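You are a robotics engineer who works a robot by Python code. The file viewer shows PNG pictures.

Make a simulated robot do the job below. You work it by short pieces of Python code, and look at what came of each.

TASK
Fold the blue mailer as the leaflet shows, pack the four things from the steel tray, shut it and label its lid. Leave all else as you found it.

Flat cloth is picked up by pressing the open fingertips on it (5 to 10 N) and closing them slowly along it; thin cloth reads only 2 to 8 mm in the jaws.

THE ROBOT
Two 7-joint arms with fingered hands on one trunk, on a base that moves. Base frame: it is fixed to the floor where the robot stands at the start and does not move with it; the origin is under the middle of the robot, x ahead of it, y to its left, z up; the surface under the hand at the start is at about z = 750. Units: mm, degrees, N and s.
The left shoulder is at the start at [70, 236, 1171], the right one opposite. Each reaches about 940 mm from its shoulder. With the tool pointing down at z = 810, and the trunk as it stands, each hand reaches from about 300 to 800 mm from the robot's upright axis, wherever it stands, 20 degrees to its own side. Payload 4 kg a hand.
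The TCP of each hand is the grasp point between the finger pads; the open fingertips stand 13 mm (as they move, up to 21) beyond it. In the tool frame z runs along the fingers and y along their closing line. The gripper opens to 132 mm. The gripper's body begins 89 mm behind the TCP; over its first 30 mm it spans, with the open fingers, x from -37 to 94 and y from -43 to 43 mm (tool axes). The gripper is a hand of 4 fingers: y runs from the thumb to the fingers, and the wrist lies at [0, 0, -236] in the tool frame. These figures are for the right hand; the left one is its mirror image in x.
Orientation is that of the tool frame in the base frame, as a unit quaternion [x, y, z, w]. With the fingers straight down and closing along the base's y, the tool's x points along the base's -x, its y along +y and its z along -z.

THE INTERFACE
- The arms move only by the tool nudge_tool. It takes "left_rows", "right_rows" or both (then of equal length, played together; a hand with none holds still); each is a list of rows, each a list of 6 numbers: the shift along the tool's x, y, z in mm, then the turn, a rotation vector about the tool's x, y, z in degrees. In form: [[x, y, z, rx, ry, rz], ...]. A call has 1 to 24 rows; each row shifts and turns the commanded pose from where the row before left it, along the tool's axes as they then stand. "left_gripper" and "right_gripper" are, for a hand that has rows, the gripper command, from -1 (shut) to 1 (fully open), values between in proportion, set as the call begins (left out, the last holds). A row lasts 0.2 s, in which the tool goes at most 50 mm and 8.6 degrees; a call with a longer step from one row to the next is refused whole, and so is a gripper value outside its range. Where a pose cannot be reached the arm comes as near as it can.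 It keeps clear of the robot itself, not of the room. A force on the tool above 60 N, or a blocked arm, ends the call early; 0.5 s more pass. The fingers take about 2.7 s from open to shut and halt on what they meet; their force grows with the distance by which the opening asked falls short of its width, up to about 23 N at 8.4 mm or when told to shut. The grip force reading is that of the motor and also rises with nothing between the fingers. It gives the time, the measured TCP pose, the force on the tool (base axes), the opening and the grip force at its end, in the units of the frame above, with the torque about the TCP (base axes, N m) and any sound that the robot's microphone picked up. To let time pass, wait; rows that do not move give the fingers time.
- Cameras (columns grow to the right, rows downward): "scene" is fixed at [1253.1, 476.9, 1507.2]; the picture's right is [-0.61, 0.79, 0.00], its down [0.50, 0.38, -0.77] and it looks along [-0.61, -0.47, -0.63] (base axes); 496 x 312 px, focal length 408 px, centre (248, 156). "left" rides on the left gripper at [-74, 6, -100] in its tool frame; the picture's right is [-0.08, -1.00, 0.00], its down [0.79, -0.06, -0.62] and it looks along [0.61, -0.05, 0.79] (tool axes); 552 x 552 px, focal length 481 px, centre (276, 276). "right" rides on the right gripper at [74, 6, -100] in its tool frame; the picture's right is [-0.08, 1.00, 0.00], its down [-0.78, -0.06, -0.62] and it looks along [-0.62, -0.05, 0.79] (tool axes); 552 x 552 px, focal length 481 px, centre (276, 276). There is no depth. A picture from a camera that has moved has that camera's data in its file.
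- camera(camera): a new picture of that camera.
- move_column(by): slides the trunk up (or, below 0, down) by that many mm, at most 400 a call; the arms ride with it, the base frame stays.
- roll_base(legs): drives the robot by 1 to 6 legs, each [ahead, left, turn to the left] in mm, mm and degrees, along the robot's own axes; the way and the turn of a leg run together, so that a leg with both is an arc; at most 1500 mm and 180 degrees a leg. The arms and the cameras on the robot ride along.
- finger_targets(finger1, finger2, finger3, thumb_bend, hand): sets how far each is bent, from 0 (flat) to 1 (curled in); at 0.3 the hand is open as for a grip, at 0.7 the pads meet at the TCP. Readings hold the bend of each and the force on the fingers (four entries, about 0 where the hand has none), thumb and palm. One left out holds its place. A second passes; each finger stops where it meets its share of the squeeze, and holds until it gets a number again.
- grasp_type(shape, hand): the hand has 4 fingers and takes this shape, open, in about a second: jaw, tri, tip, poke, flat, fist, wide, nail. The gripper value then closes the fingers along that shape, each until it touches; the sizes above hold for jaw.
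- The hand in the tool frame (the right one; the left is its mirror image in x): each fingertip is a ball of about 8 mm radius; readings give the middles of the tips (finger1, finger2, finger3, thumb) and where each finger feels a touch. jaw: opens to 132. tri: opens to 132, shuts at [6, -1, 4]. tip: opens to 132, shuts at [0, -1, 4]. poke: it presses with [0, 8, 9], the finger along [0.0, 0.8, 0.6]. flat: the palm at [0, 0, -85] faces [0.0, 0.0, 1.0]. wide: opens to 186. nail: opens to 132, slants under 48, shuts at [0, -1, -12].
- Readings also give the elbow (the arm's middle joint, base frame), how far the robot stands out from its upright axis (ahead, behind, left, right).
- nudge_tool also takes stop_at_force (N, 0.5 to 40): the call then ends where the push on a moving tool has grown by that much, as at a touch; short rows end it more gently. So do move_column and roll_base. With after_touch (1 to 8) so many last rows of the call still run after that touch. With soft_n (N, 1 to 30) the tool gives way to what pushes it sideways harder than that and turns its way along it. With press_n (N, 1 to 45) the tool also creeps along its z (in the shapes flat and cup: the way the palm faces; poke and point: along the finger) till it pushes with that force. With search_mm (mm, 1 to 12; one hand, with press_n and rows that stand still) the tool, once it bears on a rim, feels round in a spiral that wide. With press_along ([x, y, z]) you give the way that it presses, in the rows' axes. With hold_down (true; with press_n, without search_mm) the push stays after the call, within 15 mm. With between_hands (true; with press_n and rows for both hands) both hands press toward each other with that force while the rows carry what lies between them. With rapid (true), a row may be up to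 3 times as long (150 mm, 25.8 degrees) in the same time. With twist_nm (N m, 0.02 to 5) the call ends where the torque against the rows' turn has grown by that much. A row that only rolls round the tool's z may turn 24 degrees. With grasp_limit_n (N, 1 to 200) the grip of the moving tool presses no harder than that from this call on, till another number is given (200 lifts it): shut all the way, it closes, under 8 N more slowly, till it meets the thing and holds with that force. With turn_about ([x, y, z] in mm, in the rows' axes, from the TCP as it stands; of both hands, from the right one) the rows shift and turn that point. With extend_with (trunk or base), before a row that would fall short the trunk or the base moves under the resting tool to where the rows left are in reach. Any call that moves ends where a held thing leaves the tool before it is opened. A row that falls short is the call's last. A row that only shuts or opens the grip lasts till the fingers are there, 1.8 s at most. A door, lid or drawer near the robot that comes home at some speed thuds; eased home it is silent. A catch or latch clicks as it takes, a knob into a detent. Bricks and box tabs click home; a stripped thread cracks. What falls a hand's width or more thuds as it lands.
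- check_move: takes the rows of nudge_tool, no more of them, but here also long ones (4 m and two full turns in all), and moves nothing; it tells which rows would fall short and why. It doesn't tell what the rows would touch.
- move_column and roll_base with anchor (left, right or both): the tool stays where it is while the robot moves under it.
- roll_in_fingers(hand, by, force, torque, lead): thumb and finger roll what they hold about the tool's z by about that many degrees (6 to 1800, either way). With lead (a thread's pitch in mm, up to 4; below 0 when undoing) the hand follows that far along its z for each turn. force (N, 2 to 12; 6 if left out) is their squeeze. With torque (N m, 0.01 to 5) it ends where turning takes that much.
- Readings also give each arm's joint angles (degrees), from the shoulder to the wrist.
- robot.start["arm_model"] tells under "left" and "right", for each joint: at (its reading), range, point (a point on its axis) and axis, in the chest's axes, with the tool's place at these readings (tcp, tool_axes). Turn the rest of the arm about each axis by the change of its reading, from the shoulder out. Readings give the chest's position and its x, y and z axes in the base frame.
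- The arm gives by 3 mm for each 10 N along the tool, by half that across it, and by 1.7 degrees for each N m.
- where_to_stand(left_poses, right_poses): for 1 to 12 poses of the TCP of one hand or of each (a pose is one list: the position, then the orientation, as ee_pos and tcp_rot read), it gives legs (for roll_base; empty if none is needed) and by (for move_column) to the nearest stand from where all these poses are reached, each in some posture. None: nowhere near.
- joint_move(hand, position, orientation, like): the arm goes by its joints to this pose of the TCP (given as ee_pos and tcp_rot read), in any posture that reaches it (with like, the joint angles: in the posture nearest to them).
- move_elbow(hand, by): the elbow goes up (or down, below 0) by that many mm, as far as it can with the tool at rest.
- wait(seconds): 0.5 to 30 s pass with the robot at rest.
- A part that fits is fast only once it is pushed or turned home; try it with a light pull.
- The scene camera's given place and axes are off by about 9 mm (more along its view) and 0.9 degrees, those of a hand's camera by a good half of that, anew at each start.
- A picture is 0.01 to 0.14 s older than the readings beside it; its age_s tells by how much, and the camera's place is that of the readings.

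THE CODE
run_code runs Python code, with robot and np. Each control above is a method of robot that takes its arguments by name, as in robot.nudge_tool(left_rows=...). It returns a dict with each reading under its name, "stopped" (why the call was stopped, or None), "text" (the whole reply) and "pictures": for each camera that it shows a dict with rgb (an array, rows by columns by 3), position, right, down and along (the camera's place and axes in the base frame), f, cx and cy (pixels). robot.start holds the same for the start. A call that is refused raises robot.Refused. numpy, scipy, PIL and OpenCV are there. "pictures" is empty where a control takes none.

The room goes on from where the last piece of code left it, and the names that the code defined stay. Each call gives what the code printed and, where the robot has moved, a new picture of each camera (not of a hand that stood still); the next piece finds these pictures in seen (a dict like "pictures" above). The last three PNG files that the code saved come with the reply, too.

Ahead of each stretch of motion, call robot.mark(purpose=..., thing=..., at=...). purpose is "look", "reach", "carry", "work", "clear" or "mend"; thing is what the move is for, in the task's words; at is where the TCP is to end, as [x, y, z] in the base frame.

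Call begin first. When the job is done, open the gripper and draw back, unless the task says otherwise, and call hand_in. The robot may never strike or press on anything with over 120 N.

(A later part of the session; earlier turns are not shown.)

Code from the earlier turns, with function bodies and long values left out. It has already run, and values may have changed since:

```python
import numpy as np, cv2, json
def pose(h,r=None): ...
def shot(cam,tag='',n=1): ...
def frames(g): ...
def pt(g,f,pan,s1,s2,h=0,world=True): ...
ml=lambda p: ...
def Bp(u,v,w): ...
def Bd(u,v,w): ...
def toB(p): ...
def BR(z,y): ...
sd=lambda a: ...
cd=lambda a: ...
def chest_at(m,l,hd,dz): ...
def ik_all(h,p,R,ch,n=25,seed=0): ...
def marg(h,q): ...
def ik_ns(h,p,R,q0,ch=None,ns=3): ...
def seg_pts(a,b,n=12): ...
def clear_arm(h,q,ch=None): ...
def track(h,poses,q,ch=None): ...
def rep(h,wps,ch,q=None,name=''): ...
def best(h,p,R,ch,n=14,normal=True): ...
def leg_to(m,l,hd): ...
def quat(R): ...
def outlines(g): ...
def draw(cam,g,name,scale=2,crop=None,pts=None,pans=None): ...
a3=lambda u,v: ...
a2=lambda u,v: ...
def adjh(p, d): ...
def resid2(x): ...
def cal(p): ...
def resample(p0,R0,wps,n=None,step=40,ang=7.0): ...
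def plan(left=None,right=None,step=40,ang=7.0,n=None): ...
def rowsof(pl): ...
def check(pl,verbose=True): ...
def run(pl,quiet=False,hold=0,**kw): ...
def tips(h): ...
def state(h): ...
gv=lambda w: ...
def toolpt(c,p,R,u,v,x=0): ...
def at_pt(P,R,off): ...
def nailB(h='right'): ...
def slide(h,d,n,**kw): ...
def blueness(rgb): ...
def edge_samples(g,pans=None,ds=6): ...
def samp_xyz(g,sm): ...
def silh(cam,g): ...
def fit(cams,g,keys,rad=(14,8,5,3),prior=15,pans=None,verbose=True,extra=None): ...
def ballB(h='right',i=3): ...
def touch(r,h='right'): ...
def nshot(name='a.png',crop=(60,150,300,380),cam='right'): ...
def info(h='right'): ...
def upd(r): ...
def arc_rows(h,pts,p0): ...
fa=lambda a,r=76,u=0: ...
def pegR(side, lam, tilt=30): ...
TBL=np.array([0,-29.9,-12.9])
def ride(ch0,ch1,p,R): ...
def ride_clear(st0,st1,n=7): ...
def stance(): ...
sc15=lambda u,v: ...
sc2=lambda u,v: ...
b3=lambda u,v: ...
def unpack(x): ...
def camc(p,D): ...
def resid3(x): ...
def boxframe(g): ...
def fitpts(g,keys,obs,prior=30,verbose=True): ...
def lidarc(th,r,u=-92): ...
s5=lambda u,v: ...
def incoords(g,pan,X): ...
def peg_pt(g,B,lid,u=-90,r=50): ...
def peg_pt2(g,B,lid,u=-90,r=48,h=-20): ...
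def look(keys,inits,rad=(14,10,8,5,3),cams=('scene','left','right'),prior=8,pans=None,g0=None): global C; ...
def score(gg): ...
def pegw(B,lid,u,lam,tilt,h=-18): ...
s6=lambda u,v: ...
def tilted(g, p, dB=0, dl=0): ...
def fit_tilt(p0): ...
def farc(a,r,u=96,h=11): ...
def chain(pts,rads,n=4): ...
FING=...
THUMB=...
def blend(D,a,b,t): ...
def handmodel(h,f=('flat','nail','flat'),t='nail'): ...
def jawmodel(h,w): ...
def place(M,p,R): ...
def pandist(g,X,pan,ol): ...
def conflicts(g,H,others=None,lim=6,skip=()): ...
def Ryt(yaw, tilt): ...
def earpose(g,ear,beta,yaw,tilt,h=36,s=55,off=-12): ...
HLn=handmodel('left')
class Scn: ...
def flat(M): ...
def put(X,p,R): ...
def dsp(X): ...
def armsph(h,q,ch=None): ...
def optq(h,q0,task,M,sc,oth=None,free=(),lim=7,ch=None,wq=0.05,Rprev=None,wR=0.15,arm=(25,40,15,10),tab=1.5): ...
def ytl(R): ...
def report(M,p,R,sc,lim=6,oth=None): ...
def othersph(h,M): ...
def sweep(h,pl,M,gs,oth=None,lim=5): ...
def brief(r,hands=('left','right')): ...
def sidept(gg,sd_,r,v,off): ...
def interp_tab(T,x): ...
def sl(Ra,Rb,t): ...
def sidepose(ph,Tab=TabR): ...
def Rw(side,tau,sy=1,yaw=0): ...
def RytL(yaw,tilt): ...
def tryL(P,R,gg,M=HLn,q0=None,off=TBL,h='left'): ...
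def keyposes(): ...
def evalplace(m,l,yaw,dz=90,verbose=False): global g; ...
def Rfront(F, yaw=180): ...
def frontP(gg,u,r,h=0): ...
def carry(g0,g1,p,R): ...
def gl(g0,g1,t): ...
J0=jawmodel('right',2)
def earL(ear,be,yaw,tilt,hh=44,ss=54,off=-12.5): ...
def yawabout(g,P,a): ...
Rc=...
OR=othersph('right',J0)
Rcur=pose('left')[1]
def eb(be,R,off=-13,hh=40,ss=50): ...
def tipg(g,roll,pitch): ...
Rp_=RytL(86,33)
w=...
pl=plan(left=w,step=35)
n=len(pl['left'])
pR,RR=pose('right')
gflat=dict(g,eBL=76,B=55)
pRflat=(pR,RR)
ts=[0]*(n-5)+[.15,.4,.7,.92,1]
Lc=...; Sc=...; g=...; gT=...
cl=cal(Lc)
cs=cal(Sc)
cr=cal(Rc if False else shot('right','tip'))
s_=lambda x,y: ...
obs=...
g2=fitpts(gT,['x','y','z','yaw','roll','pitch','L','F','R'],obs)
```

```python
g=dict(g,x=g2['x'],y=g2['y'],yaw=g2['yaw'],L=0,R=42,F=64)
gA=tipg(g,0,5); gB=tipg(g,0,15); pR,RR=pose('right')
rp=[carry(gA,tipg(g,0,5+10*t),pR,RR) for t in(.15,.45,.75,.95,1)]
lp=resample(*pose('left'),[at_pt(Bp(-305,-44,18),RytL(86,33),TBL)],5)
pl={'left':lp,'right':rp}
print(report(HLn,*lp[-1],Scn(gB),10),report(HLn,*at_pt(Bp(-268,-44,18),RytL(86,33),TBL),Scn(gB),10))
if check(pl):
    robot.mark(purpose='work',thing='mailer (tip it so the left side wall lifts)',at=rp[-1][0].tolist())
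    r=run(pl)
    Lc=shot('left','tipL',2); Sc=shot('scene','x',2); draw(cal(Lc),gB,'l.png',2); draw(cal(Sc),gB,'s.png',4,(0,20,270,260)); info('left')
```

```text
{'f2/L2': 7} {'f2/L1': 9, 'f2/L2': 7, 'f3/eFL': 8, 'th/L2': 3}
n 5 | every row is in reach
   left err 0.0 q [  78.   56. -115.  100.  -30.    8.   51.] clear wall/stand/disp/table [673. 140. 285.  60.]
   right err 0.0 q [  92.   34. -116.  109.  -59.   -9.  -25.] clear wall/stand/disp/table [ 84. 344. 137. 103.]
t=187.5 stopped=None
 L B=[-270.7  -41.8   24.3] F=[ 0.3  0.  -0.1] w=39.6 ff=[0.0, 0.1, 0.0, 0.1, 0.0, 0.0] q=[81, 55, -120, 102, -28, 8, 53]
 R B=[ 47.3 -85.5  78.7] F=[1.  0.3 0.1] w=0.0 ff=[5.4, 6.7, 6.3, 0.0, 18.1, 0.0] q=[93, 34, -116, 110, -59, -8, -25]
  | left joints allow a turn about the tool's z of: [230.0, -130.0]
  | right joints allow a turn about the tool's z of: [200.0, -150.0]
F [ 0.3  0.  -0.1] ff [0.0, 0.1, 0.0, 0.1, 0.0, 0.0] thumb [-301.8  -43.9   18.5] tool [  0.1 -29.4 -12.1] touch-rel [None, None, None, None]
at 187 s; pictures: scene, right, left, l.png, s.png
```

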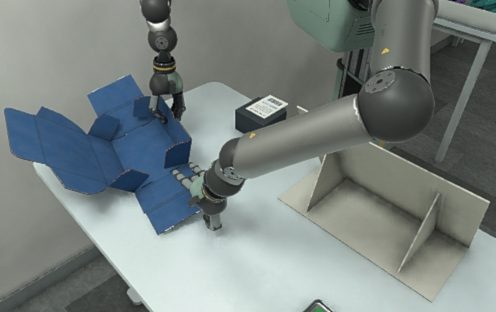

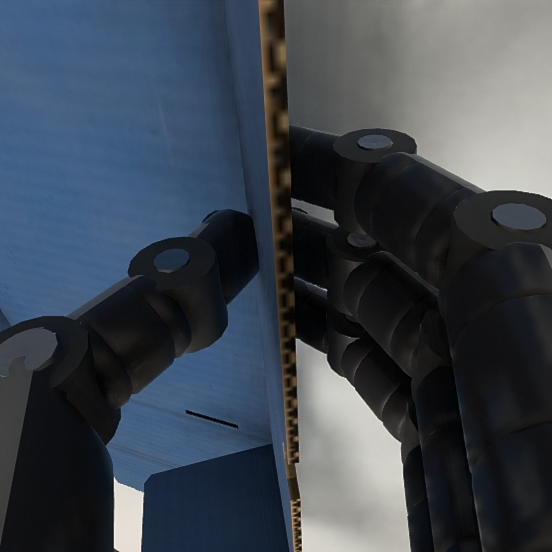

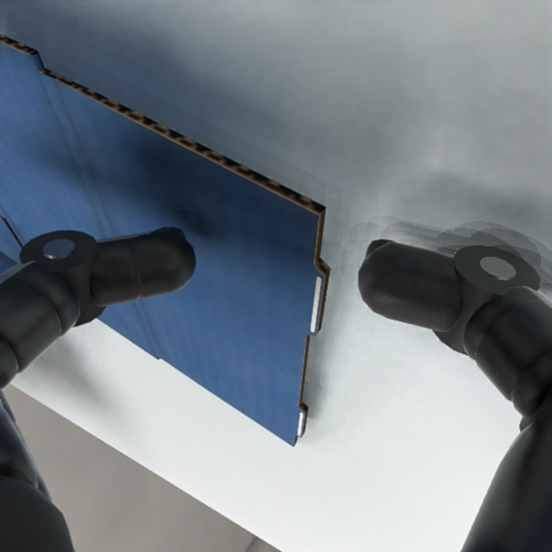

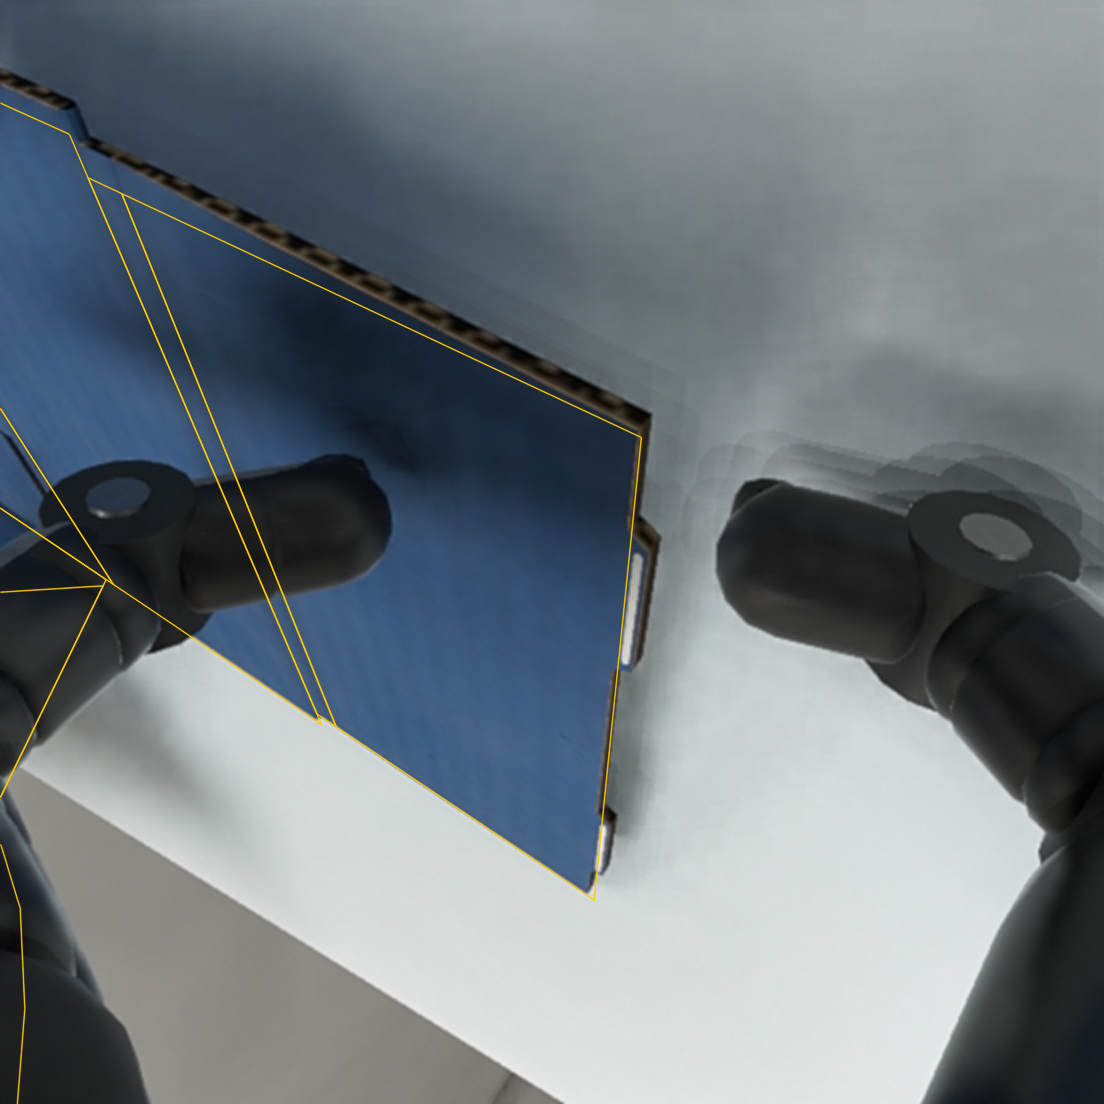

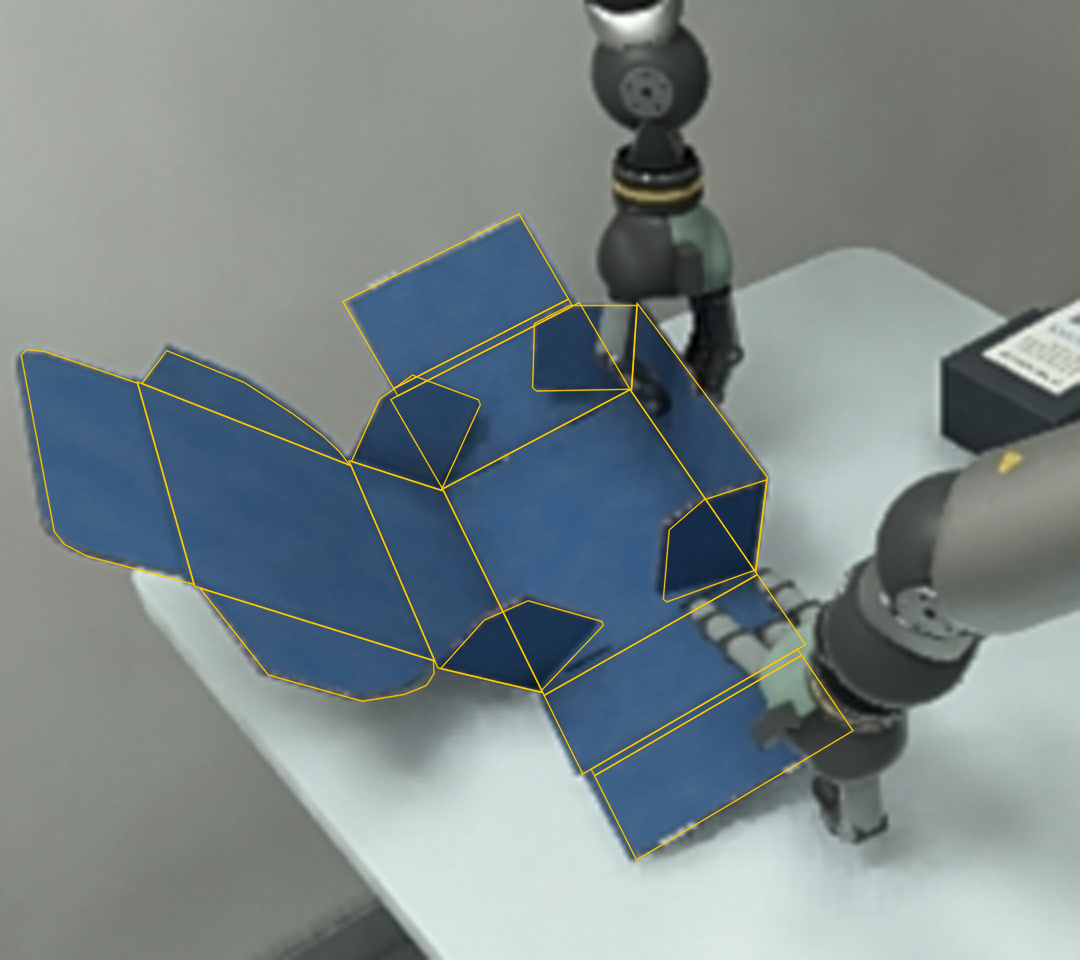

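```python
pR,RR=pose('right')
lp1=resample(*pose('left'),[at_pt(Bp(-269,-44,18),RytL(86,33),TBL)],4)
TabL=[(12,140,-44,86,34),(20,134,-40,86,34),(30,124,-32,90,32),(40,116,-24,94,28),(60,110,-15,94,21),(80,110,-10,92,12),(100,110,-10,90,2)]
def sideposeL(ph):
    rr,v,yaw,tilt=interp_tab(TabL,ph); gg=dict(g,L=ph); return at_pt(sidept(gg,'L',rr,v,-12),RytL(yaw,tilt),TBL)
for ph in (13,20,30,40,50,60,70,80,90,100): print(ph,report(HLn,*sideposeL(ph),Scn(dict(g,L=ph,eFL=max(78,ph),eBL=max(76,ph))),8,put(flat(J0)[0],*pRflat)))
lp2=resample(*lp1[-1],[sideposeL(13)],6)
rp2=resample(pR,RR,[carry(gB,tipg(g,0,7),pR,RR),(pRflat[0]+[0,0,0.7],pRflat[1])],6)
pl={'left':lp1+lp2,'right':[(pR,RR)]*4+rp2}
if check(pl):
    robot.mark(purpose='reach',thing='left side wall of the mailer',at=lp2[-1][0].tolist())
    r=run(pl); info('left')
    r=upd(robot.nudge_tool(right_rows=[[0.]*6]*4,press_n=7,hold_down=True)); brief(r,['right']); info('left')
    Lc=shot('left','underL',2); Sc=shot('scene','x',2); draw(cal(Lc),dict(g,L=13),'l.png',2); draw(cal(Sc),dict(g,L=13),'s.png',4,(0,20,270,260))
```

```text
13 {'th/L2': 1}
20 {'th/L2': 1}
30 {'th/L2': 1}
40 {'th/L2': 1}
50 {'th/L2': 1}
60 {'th/L2': 1}
70 {'th/L2': 1}
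80 {'th/L2': 1}
90 {'th/L2': 1}
100 {'th/L2': 1}
n 10 | every row is in reach
   left err 0.0 q [  75.   52. -111.  100.  -31.    5.   54.] clear wall/stand/disp/table [639. 132. 257.  60.]
   right err 0.0 q [  85.   34. -119.  115.  -54.  -34.  -24.] clear wall/stand/disp/table [ 85. 321. 122.  81.]
t=190.0 stopped=None
 L B=[-233.   -41.3   26.1] F=[ 0.3 -0.1 -0.4] w=39.6 ff=[0.0, 0.0, 0.0, 0.0, 0.7, 0.0] q=[80, 51, -118, 102, -27, 6, 56]
 R B=[ 43.1 -97.2  33.9] F=[-0.2 -0.4  2.1] w=0.0 ff=[4.8, 6.3, 7.2, 0.0, 18.8, 0.0] q=[87, 33, -122, 116, -52, -34, -22]
  | left joints allow a turn about the tool's z of: [240.0, -120.0]
  | right joints allow a turn about the tool's z of: [210.0, -160.0]
F [ 0.3 -0.1 -0.4] ff [0.0, 0.0, 0.0, 0.0, 0.7, 0.0] thumb [-264.4  -43.8   19.4] tool [ -0.3 -29.8 -12.1] touch-rel [None, None, None, [0.5, 6.7, -6.0]]
t=190.9 stopped=None
 R B=[ 42.9 -97.2  33.4] F=[ 1.  -2.3  7.5] w=0.0 ff=[5.0, 6.6, 7.2, 0.0, 20.1, 0.0] q=[87, 33, -122, 116, -52, -34, -22]
  | left_mean force: [0.49, -0.02, -1.07]
  | right_mean force: [-1.86, -0.53, 5.14]
  | right joints allow a turn about the tool's z of: [210.0, -160.0]
F [ 0.9  0.2 -0.6] ff [0.0, 0.0, 0.1, 0.0, 0.8, 0.0] thumb [-265.6  -43.8   20.3] tool [ -0.2 -30.5 -13.3] touch-rel [None, None, None, [0.2, 8.1, -4.8]]
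at 191 s; pictures: scene, right, left, l.png, s.png
```

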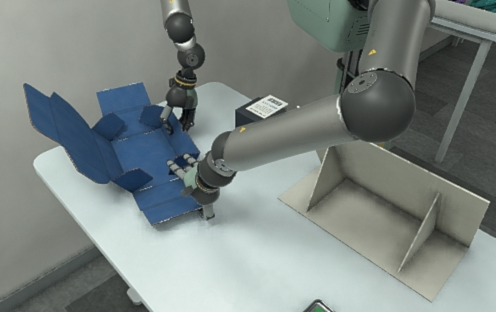

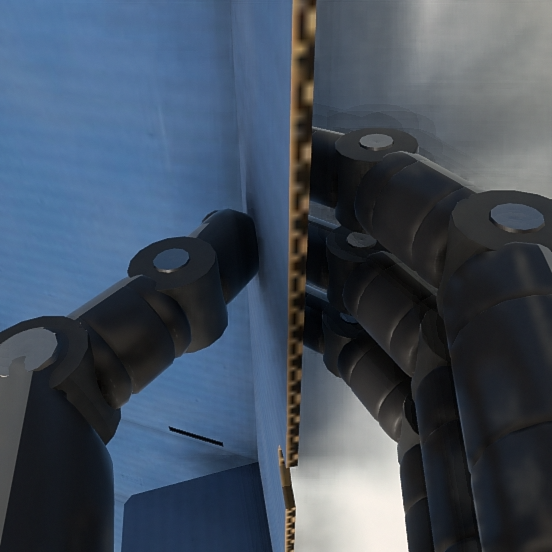

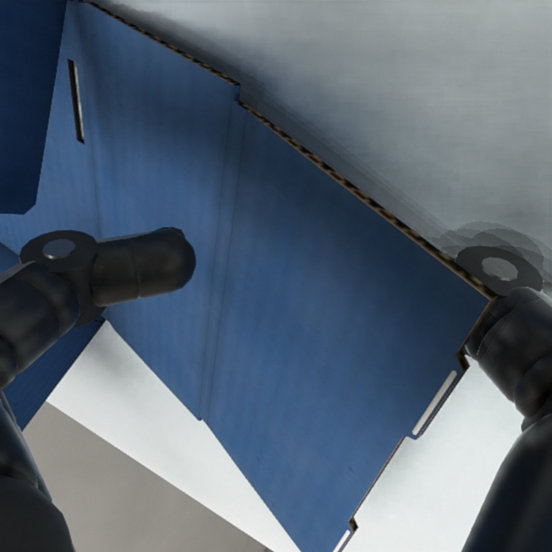

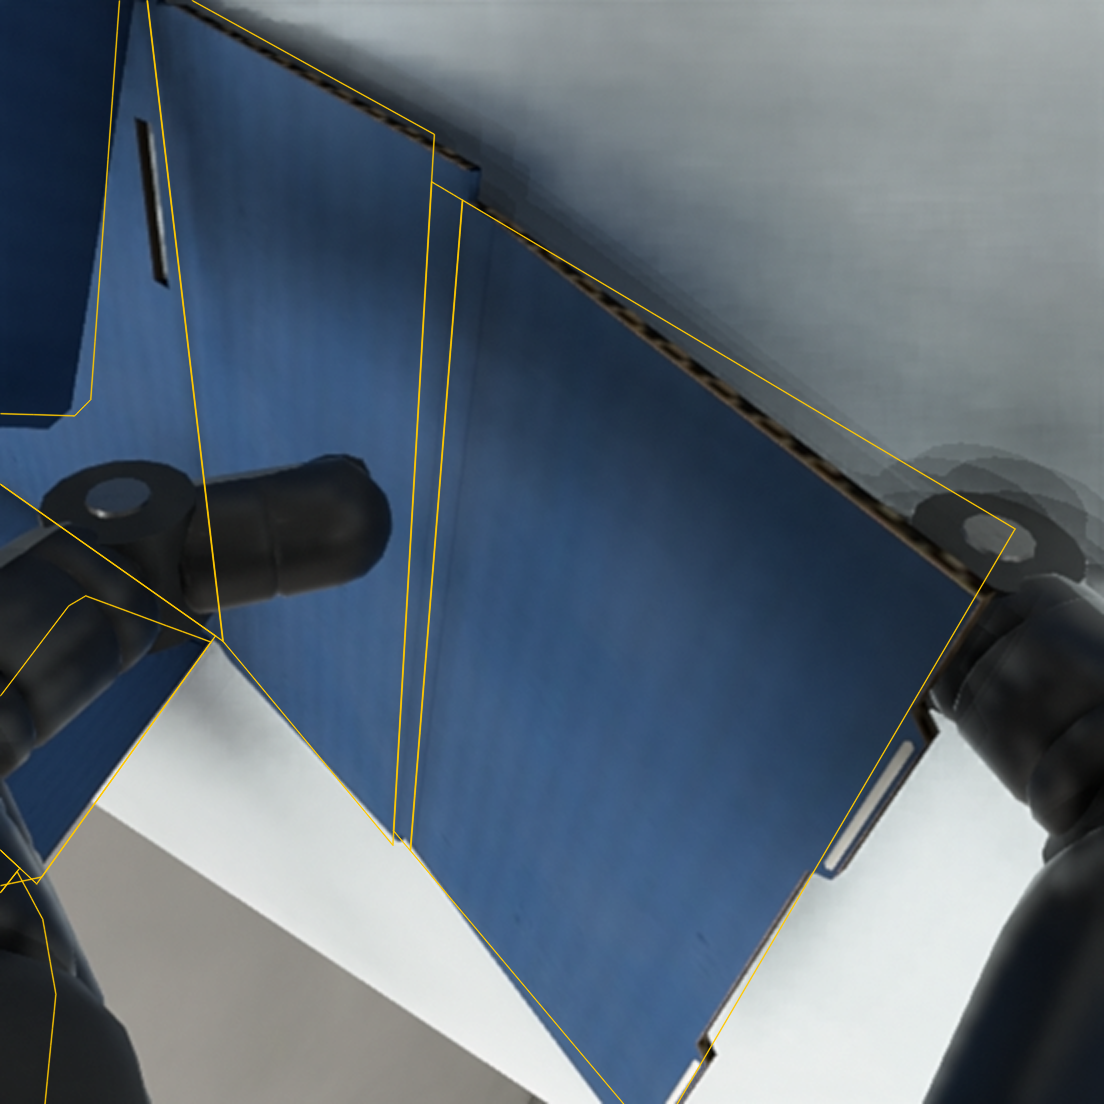

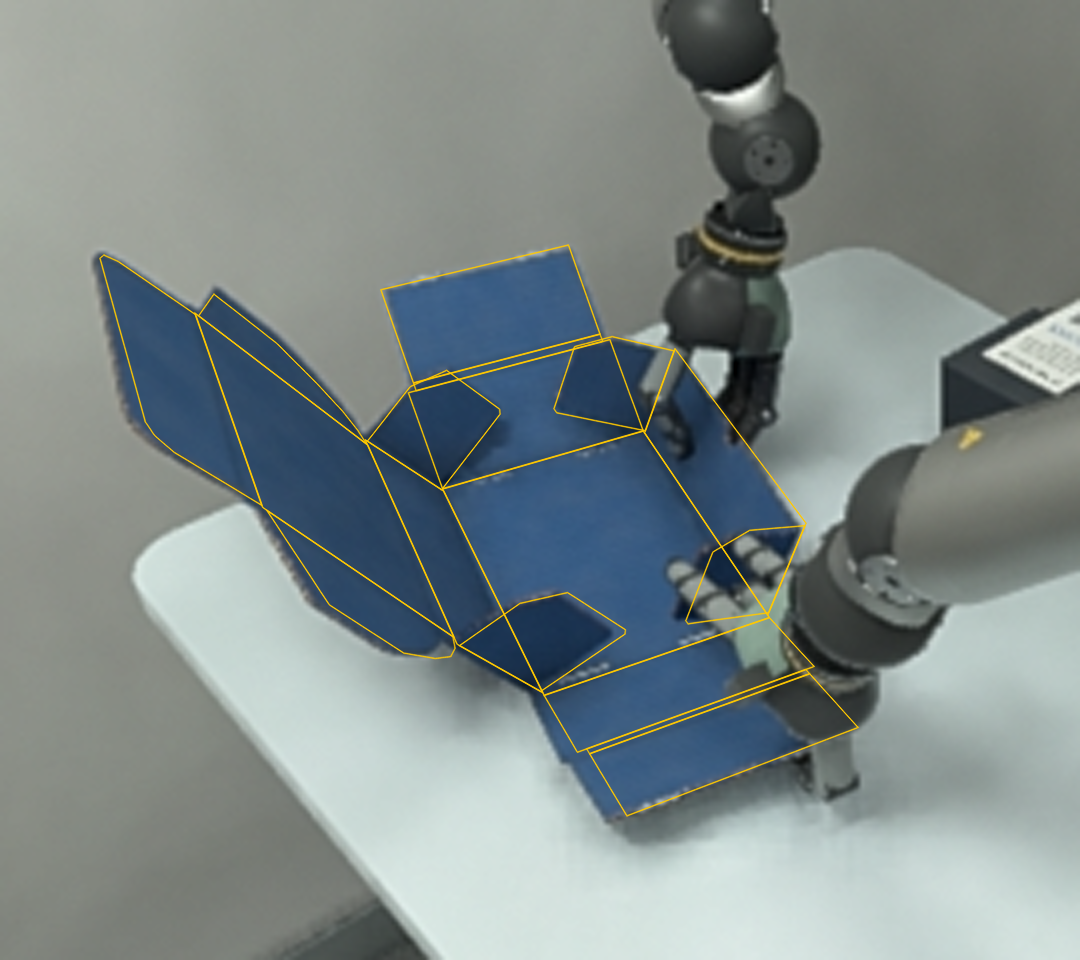

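```python
d=Bd(0,4,0); g['x']+=d[0]; g['y']+=d[1]; g['F']=60
wb=[sideposeL(ph)+(14,) for ph in(20,30,40,50,60,70,80,90,100)]
pl=plan(left=wb)
if check(pl):
    robot.mark(purpose='work',thing='left side wall of the mailer',at=wb[-1][0].tolist())
    r=run(pl); info('left'); info('right')
    gg=dict(g,L=94,L1=7,L2=6,eFL=98,eBL=98)
    Lc=shot('left','L100',2); Sc=shot('scene','x',2); Rc=shot('right','x'); draw(cal(Rc),gg,'r.png',2); draw(cal(Lc),gg,'l.png',2); draw(cal(Sc),gg,'s.png',4,(0,20,270,260))
```

```text
n 13 | every row is in reach
   left err 0.0 q [  94.    7. -115.   81.  -64.    8.   81.] clear wall/stand/disp/table [441. 144. 234.  72.]
t=194.1 stopped=None
 L B=[-90.3  -8.6  98.1] F=[-1.8 -0.2  0.6] w=39.8 ff=[0.0, 0.0, 0.0, 0.1, 1.5, 0.0] q=[95, 7, -116, 82, -63, 8, 82]
  | left joints allow a turn about the tool's z of: [270.0, -100.0]
F [-1.8 -0.2  0.6] ff [0.0, 0.0, 0.0, 0.1, 1.5, 0.0] thumb [-121.3   -9.   110.2] tool [ -0.2 -30.5 -13.3] touch-rel [None, None, None, [-3.5, 6.8, 6.8]]
F [ 1.1 -1.2  7.6] ff [7.7, 7.3, 5.9, 0.1, 24.0, 0.0] thumb [ 43.2 -87.3  31.5] tool [  0.1 -11.4   3.2] touch-rel [[0.7, -5.5, -1.6], [1.3, -6.5, -1.0], [1.6, -5.1, -1.7], [-1.1, 6.6, 1.8]]
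at 194 s; pictures: scene, left, r.png, l.png, s.png
```

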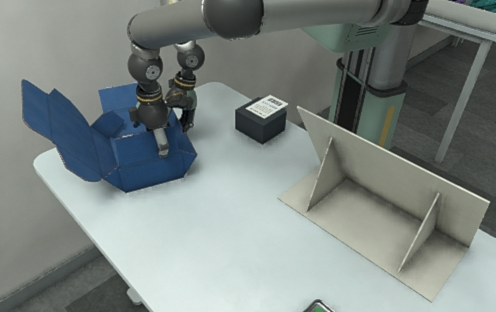

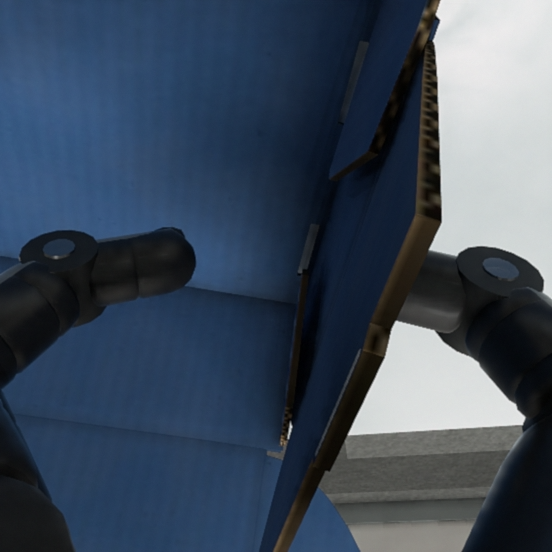

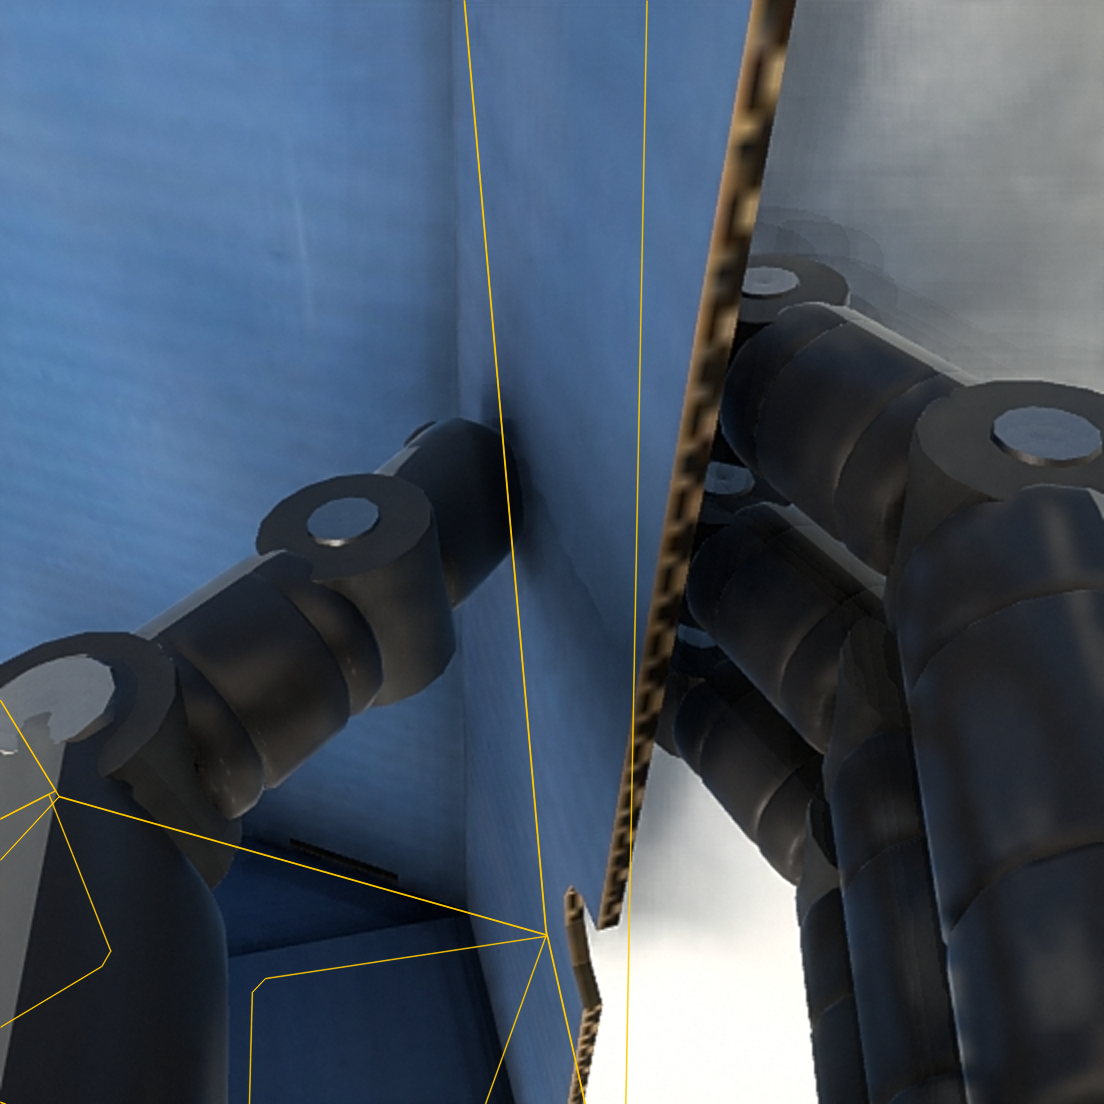

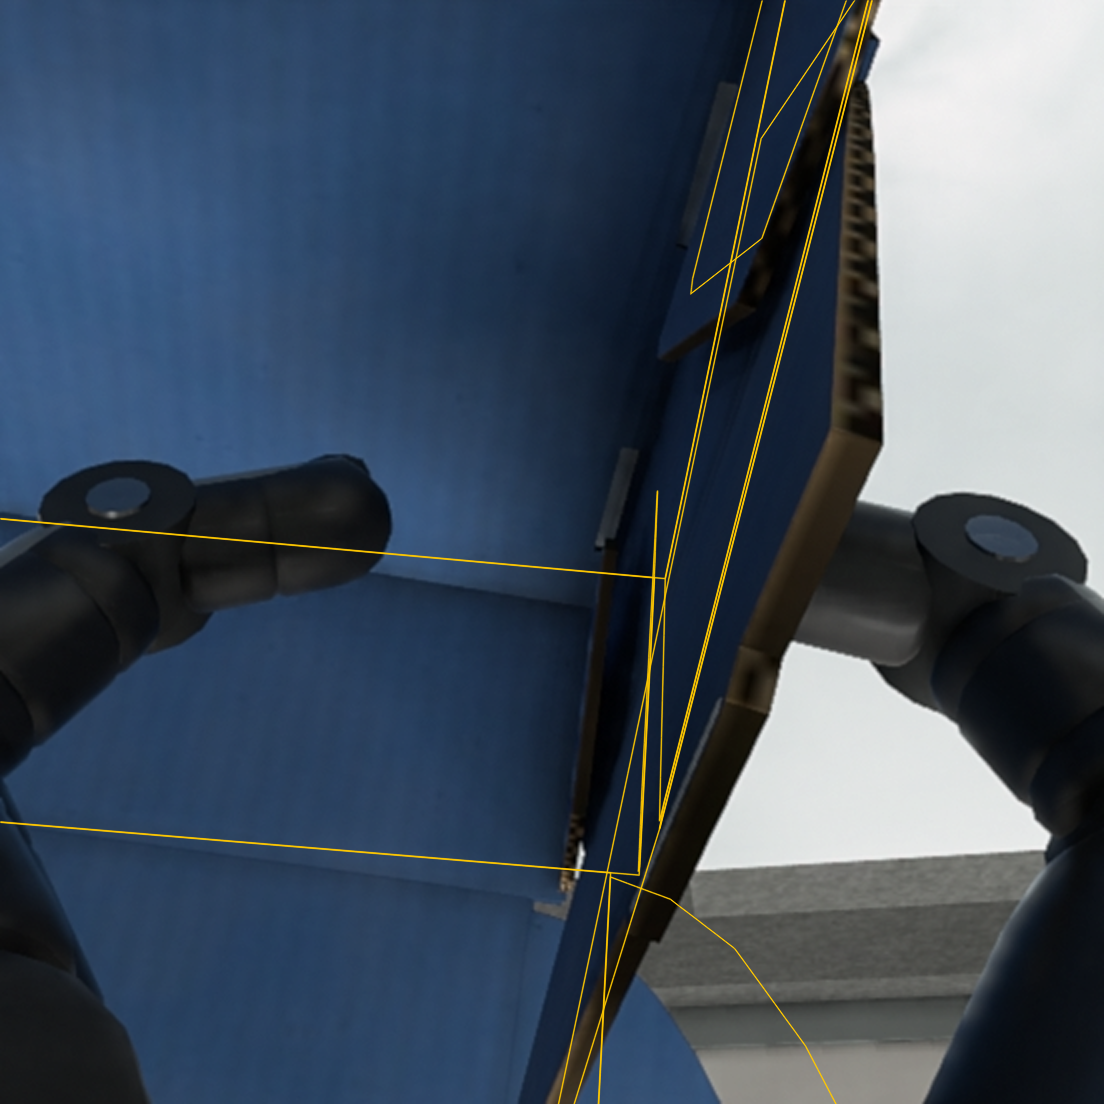

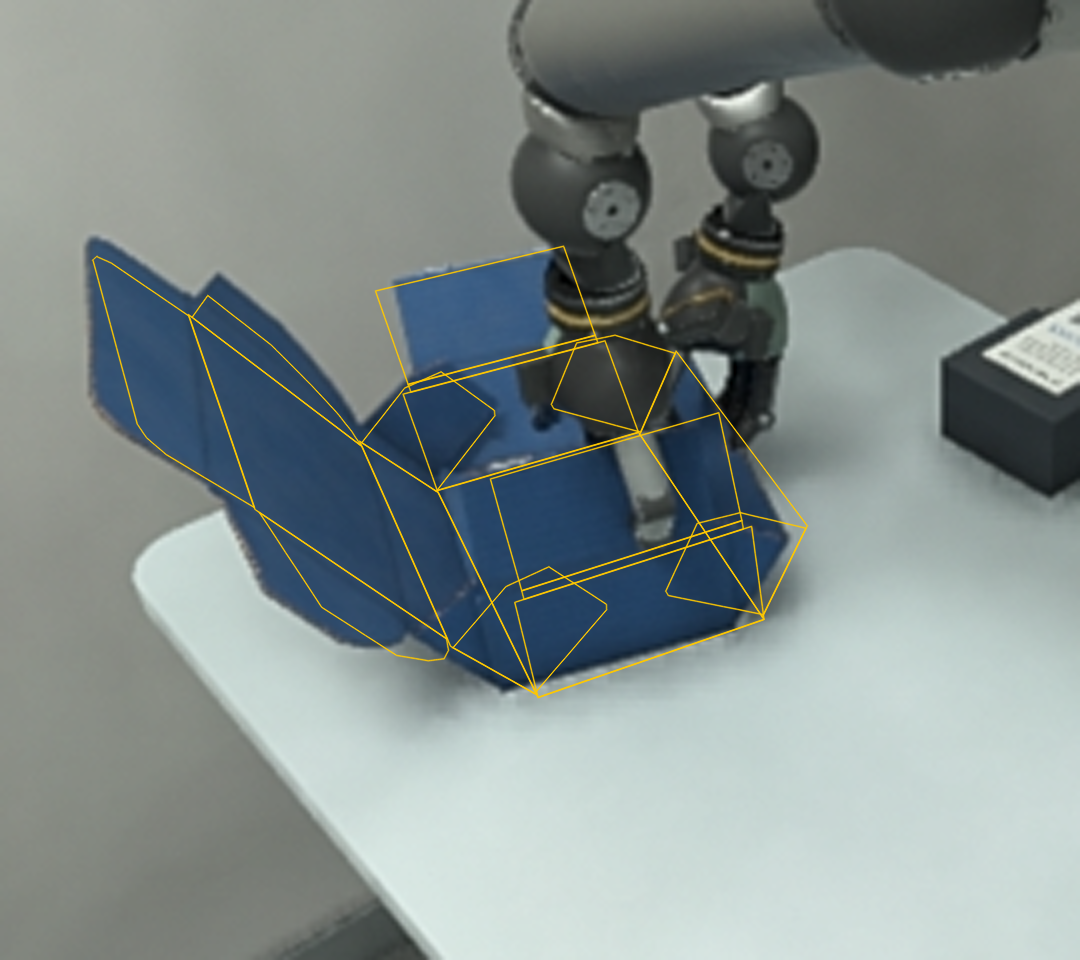

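```python
cl=cal(Lc); cs=cal(Sc); cr=cal(Rc); s_=lambda x,y:(0+x/4,20+y/4)
gg=yawabout(gg,pose('right')[0],-6)
obs=[(cl,'L2','-bi','Hi',(416,215)),(cl,'eFL',2,'Le-3',(329,181)),(cl,'eFL','eh','Le',(369,153)),(cl,'lid','-al',0,(266,450)),(cl,'L','-b','Hs',(433,17)),
 (cr,'F','-af',0,(234,456)),
 (cs,'R2','bi','Hi',s_(394,281)),(cs,'F','-af','H',s_(789,538)),(cs,'base','-a','b',s_(502,690)),(cs,'base','-a','-b',s_(737,622)),(cs,'B','af','H',s_(361,425)),(cs,'lid','al','Ll',s_(199,301)),(cs,'tuck','al-8','Lt-4',s_(93,238))]
g2=fitpts(gg,['x','y','yaw','L','L1','F','R','B','eFL','lid'],obs)
g2['eBL']=g2['eFL']
print(incoords(g2,'F',tips('right')).round(1), incoords(g2,'L2',tips('left'))[3].round(1))
draw(cl,g2,'l.png',2); draw(cs,g2,'s.png',4,(0,20,270,260)); draw(cr,g2,'r.png',2)
```

```text
{'x': (695.0, 0.5), 'y': (-288.7, 1.0), 'yaw': (-28.5, 0.3), 'L': (91.7, 0.9), 'L1': (5.1, 1.1), 'F': (56.1, 0.4), 'R': (39.5, 2.2), 'B': (55.0, 2.0), 'eFL': (95.7, 0.9), 'lid': (2.8, 2.7)} rms 1.72
[[67.1 32.4 -5.2]
 [44.1 33.2 -5.1]
 [20.8 35.  -4.7]
 [42.1 30.9 10.5]] [-23.3  23.5 -11. ]
at 194 s; pictures: l.png, s.png, r.png
```

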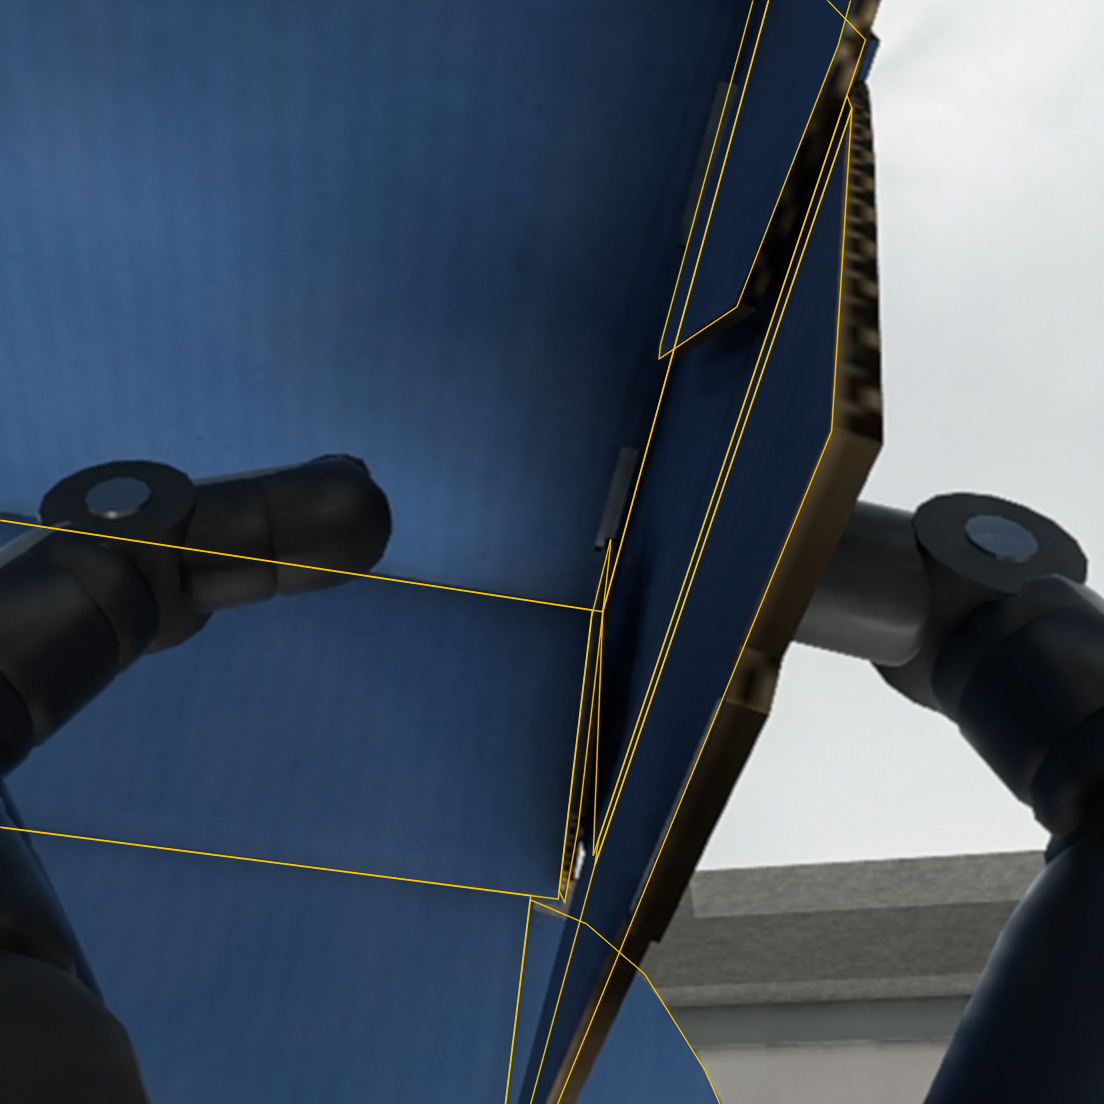

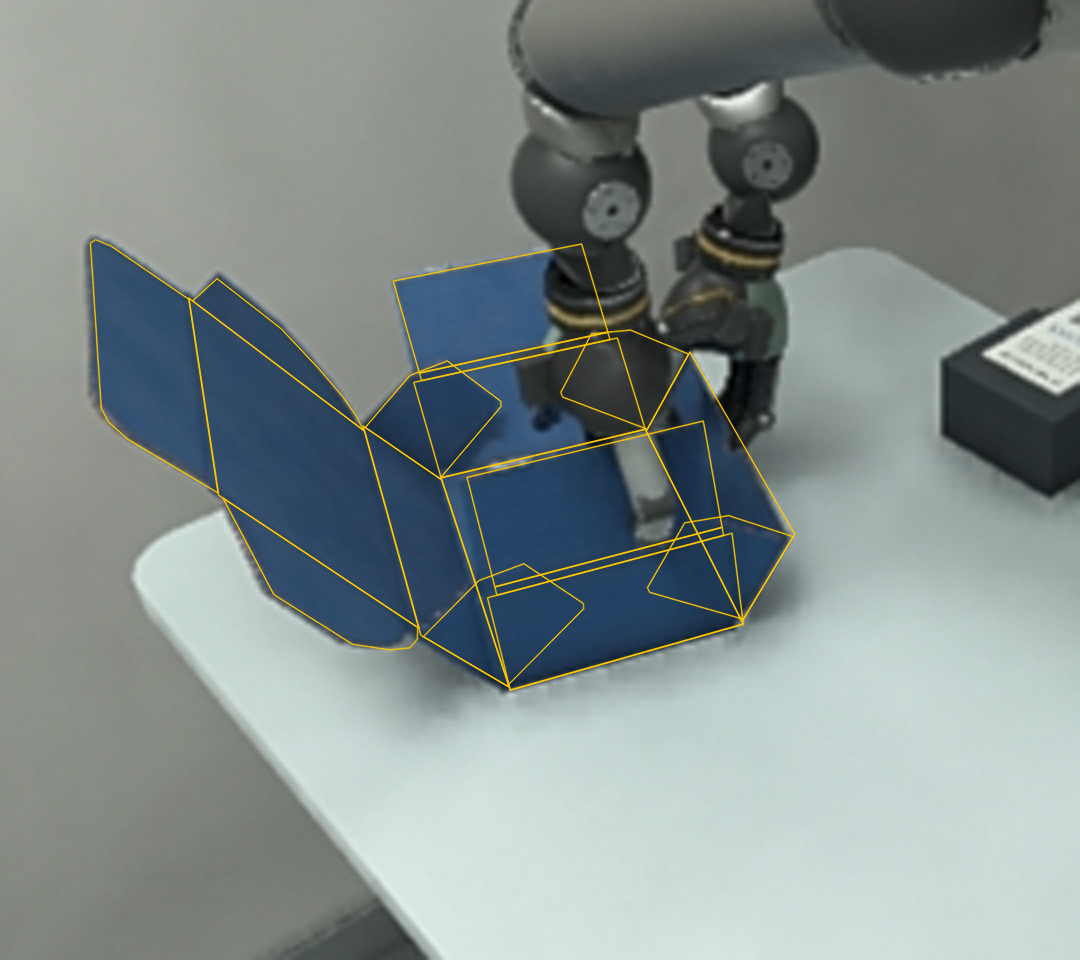

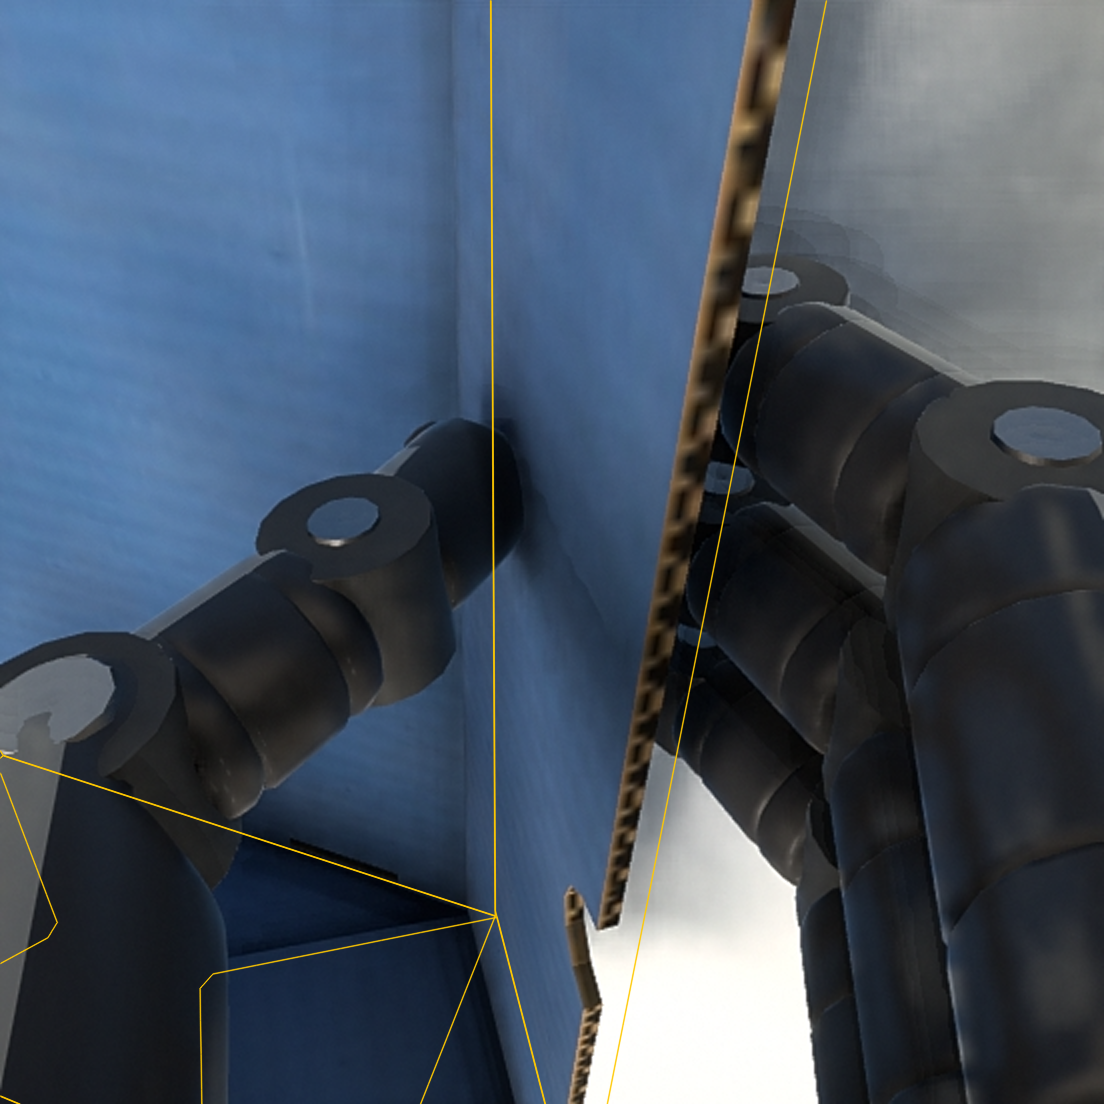

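```python
g=dict(g2); g_now=dict(g)
def fchain(D,b):
    return blend(D,'flat','open',b/0.3) if b<0.3 else blend(D,'open','shut',(b-0.3)/0.4)
def bendmodel(h,b,bt=None): return handmodel(h,[fchain(FING,b)]*3,fchain(THUMB,b if bt is None else bt))
def Epose(gg,th,s2=43,tau=65,fr=0.5,be=None,rad=10.5):
    # left hand: thumb across the front-left ear's top edge, lowest finger across the back-left one
    be=be or 80; g_=dict(gg,F=th,B=th,eFL=be,eBL=be); f=frames(g_)
    A=pt(g_,f,'eFL',g['H']-2+rad,s2,-1); B=pt(g_,f,'eBL',g['H']-2+rad,s2,-1); span=np.linalg.norm(B-A)
    def pts(b):
        F_=np.array(fchain(FING,b)); T_=np.array(fchain(THUMB,b))
        return np.r_[0,T_[0]*(1-fr)+T_[1]*fr],np.r_[23,F_[0]*(1-fr)+F_[1]*fr]
    bs=np.linspace(0,0.7,141); b=bs[np.argmin([abs(np.linalg.norm(np.subtract(*pts(b)))-span) for b in bs])]
    a_,b_=pts(b); e=(b_-a_)/np.linalg.norm(b_-a_); z=np.array([0,0,1.])-e*e[2]; z/=np.linalg.norm(z)
    O,Rb=boxframe(gg); E=Rb@[0,1,0]; Z=Rb@np.array([sd(tau),0,-cd(tau)])
    R=np.c_[np.cross(E,Z),E,Z]@np.c_[np.cross(e,z),e,z].T
    return (A+B)/2-R@(a_+b_)/2,R,b,span,g_
def keyposes():
    K={'left':[],'right':[]}
    p,R,*_=Epose(g,57); K['left']+=[(p+Bd(-25,0,40),R),(p,R),Epose(g,90,be=90)[:2],(Bp(-288,0,95),RytL(90,20)),(Bp(-100,0,78),RytL(90,24)),(Bp(-122,0,35),RytL(90,0))]
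    K['right']=[(Bp(45,-90,40),Ryt(180,0)),(Bp(288,0,95),Ryt(90,20)),(Bp(100,0,78),Ryt(90,24)),(Bp(122,0,35),Ryt(90,0))]
    return K
for yaw in(-20,-28):
    for m,l in[(735,-160),(735,-100),(735,-60),(760,-80),(710,-80)]: print(yaw,m,l,evalplace(m,l,yaw))
print(evalplace(735,-90,-25,90,True)); print(ml(Bp(0,0,0)))
for th in(56,62,70,80,90):
    p,R,b,span,g_=Epose(g,th,be=78+(th-56)/34*12); print(th,toB(p).round(),round(b,2),round(span),*ytl(R),report(bendmodel('left',b),p,R,Scn(dict(g_,L=43,L1=0,L2=0)),10))
```

```text
-20 735 -160 {'left': [0, 22, 475, 78, 225], 'right': [0, 22, -7, 354, 169]}
-20 735 -100 {'left': [0, 22, 535, 86, 226], 'right': [0, 22, 53, 296, 156]}
-20 735 -60 {'left': [0, 22, 575, 92, 234], 'right': [0, 22, 66, 259, 156]}
-20 760 -80 {'left': [0, 23, 555, 89, 253], 'right': [0, 22, 73, 286, 180]}
-20 710 -80 {'left': [0, 21, 555, 89, 205], 'right': [0, 22, 53, 270, 131]}
-28 735 -160 {'left': [0, 23, 471, 84, 243], 'right': [0, 22, 6, 340, 162]}
-28 735 -100 {'left': [0, 23, 531, 91, 245], 'right': [0, 22, 41, 282, 153]}
-28 735 -60 {'left': [0, 23, 571, 96, 253], 'right': [0, 22, 42, 245, 153]}
-28 760 -80 {'left': [0, 24, 551, 94, 273], 'right': [0, 22, 51, 273, 177]}
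-28 710 -80 {'left': [0, 23, 551, 93, 225], 'right': [0, 22, 33, 256, 128]}
left [ 61.  58. -89.  93. -25.  35. 128.] [  0.  44. 639. 105. 336.]
left [ 58.  52. -90.  88. -22.  34. 126.] [  0.  46. 615.  90. 316.]
left [ 59.  53. -93.  89. -19.  34. 116.] [  0.  54. 618.  91. 314.]
left [  94.   57. -118.   98.  -51.   13.   46.] [  0.  29. 733. 174. 381.]
left [  86.   37. -111.   96.  -46.    5.   63.] [  0.  36. 558. 159. 258.]
left [  88.   19. -118.   86.  -61.    0.   72.] [  0.  23. 542. 163. 240.]
right [  92.   15. -123.  100.  -58.   -3.  -11.] [  0.  24. 186. 278. 154.]
right [  90.   49. -113.   80.  -58.   22.   28.] [  0.  26.  49. 456. 295.]
right [  84.   37. -107.   88.  -52.   12.   48.] [  0.  32.  91. 400. 200.]
right [  87.   21. -117.   82.  -62.    1.   57.] [  0.  22. 156. 386. 186.]
{'left': [0, 23, 542, 90, 240], 'right': [0, 22, 49, 278, 154]}
[ 732.2 -173.9  751.7]
56 [-111.    0.   96.] 0.04 184 z [ 0.9  0.  -0.4] y [0.  1.  0.1] {'f3/eBL': 0, 'th/eFL': -1, 'body/L2': -9}
62 [-116.   -0.  100.] 0.2 164 z [ 0.9  0.  -0.4] y [0.1 1.  0.1] {'f3/eBL': 0, 'th/eFL': -1, 'body/L2': -6}
70 [-118.   -1.  102.] 0.34 137 z [ 0.9  0.  -0.4] y [0.1 1.  0.2] {'f3/eBL': 0, 'th/eFL': -1, 'body/L2': -4}
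80 [-116.   -1.   98.] 0.46 104 z [ 0.9  0.  -0.4] y [0.1 1.  0.2] {'f3/eBL': -1, 'th/eFL': -1, 'body/L2': -6}
90 [-113.   -3.   92.] 0.57 73 z [ 0.9  0.  -0.4] y [0.1 0.9 0.3] {'f3/eBL': -1, 'th/eFL': -1, 'body/L2': -9}
at 194 s; pictures: none, as the robot has not moved
```

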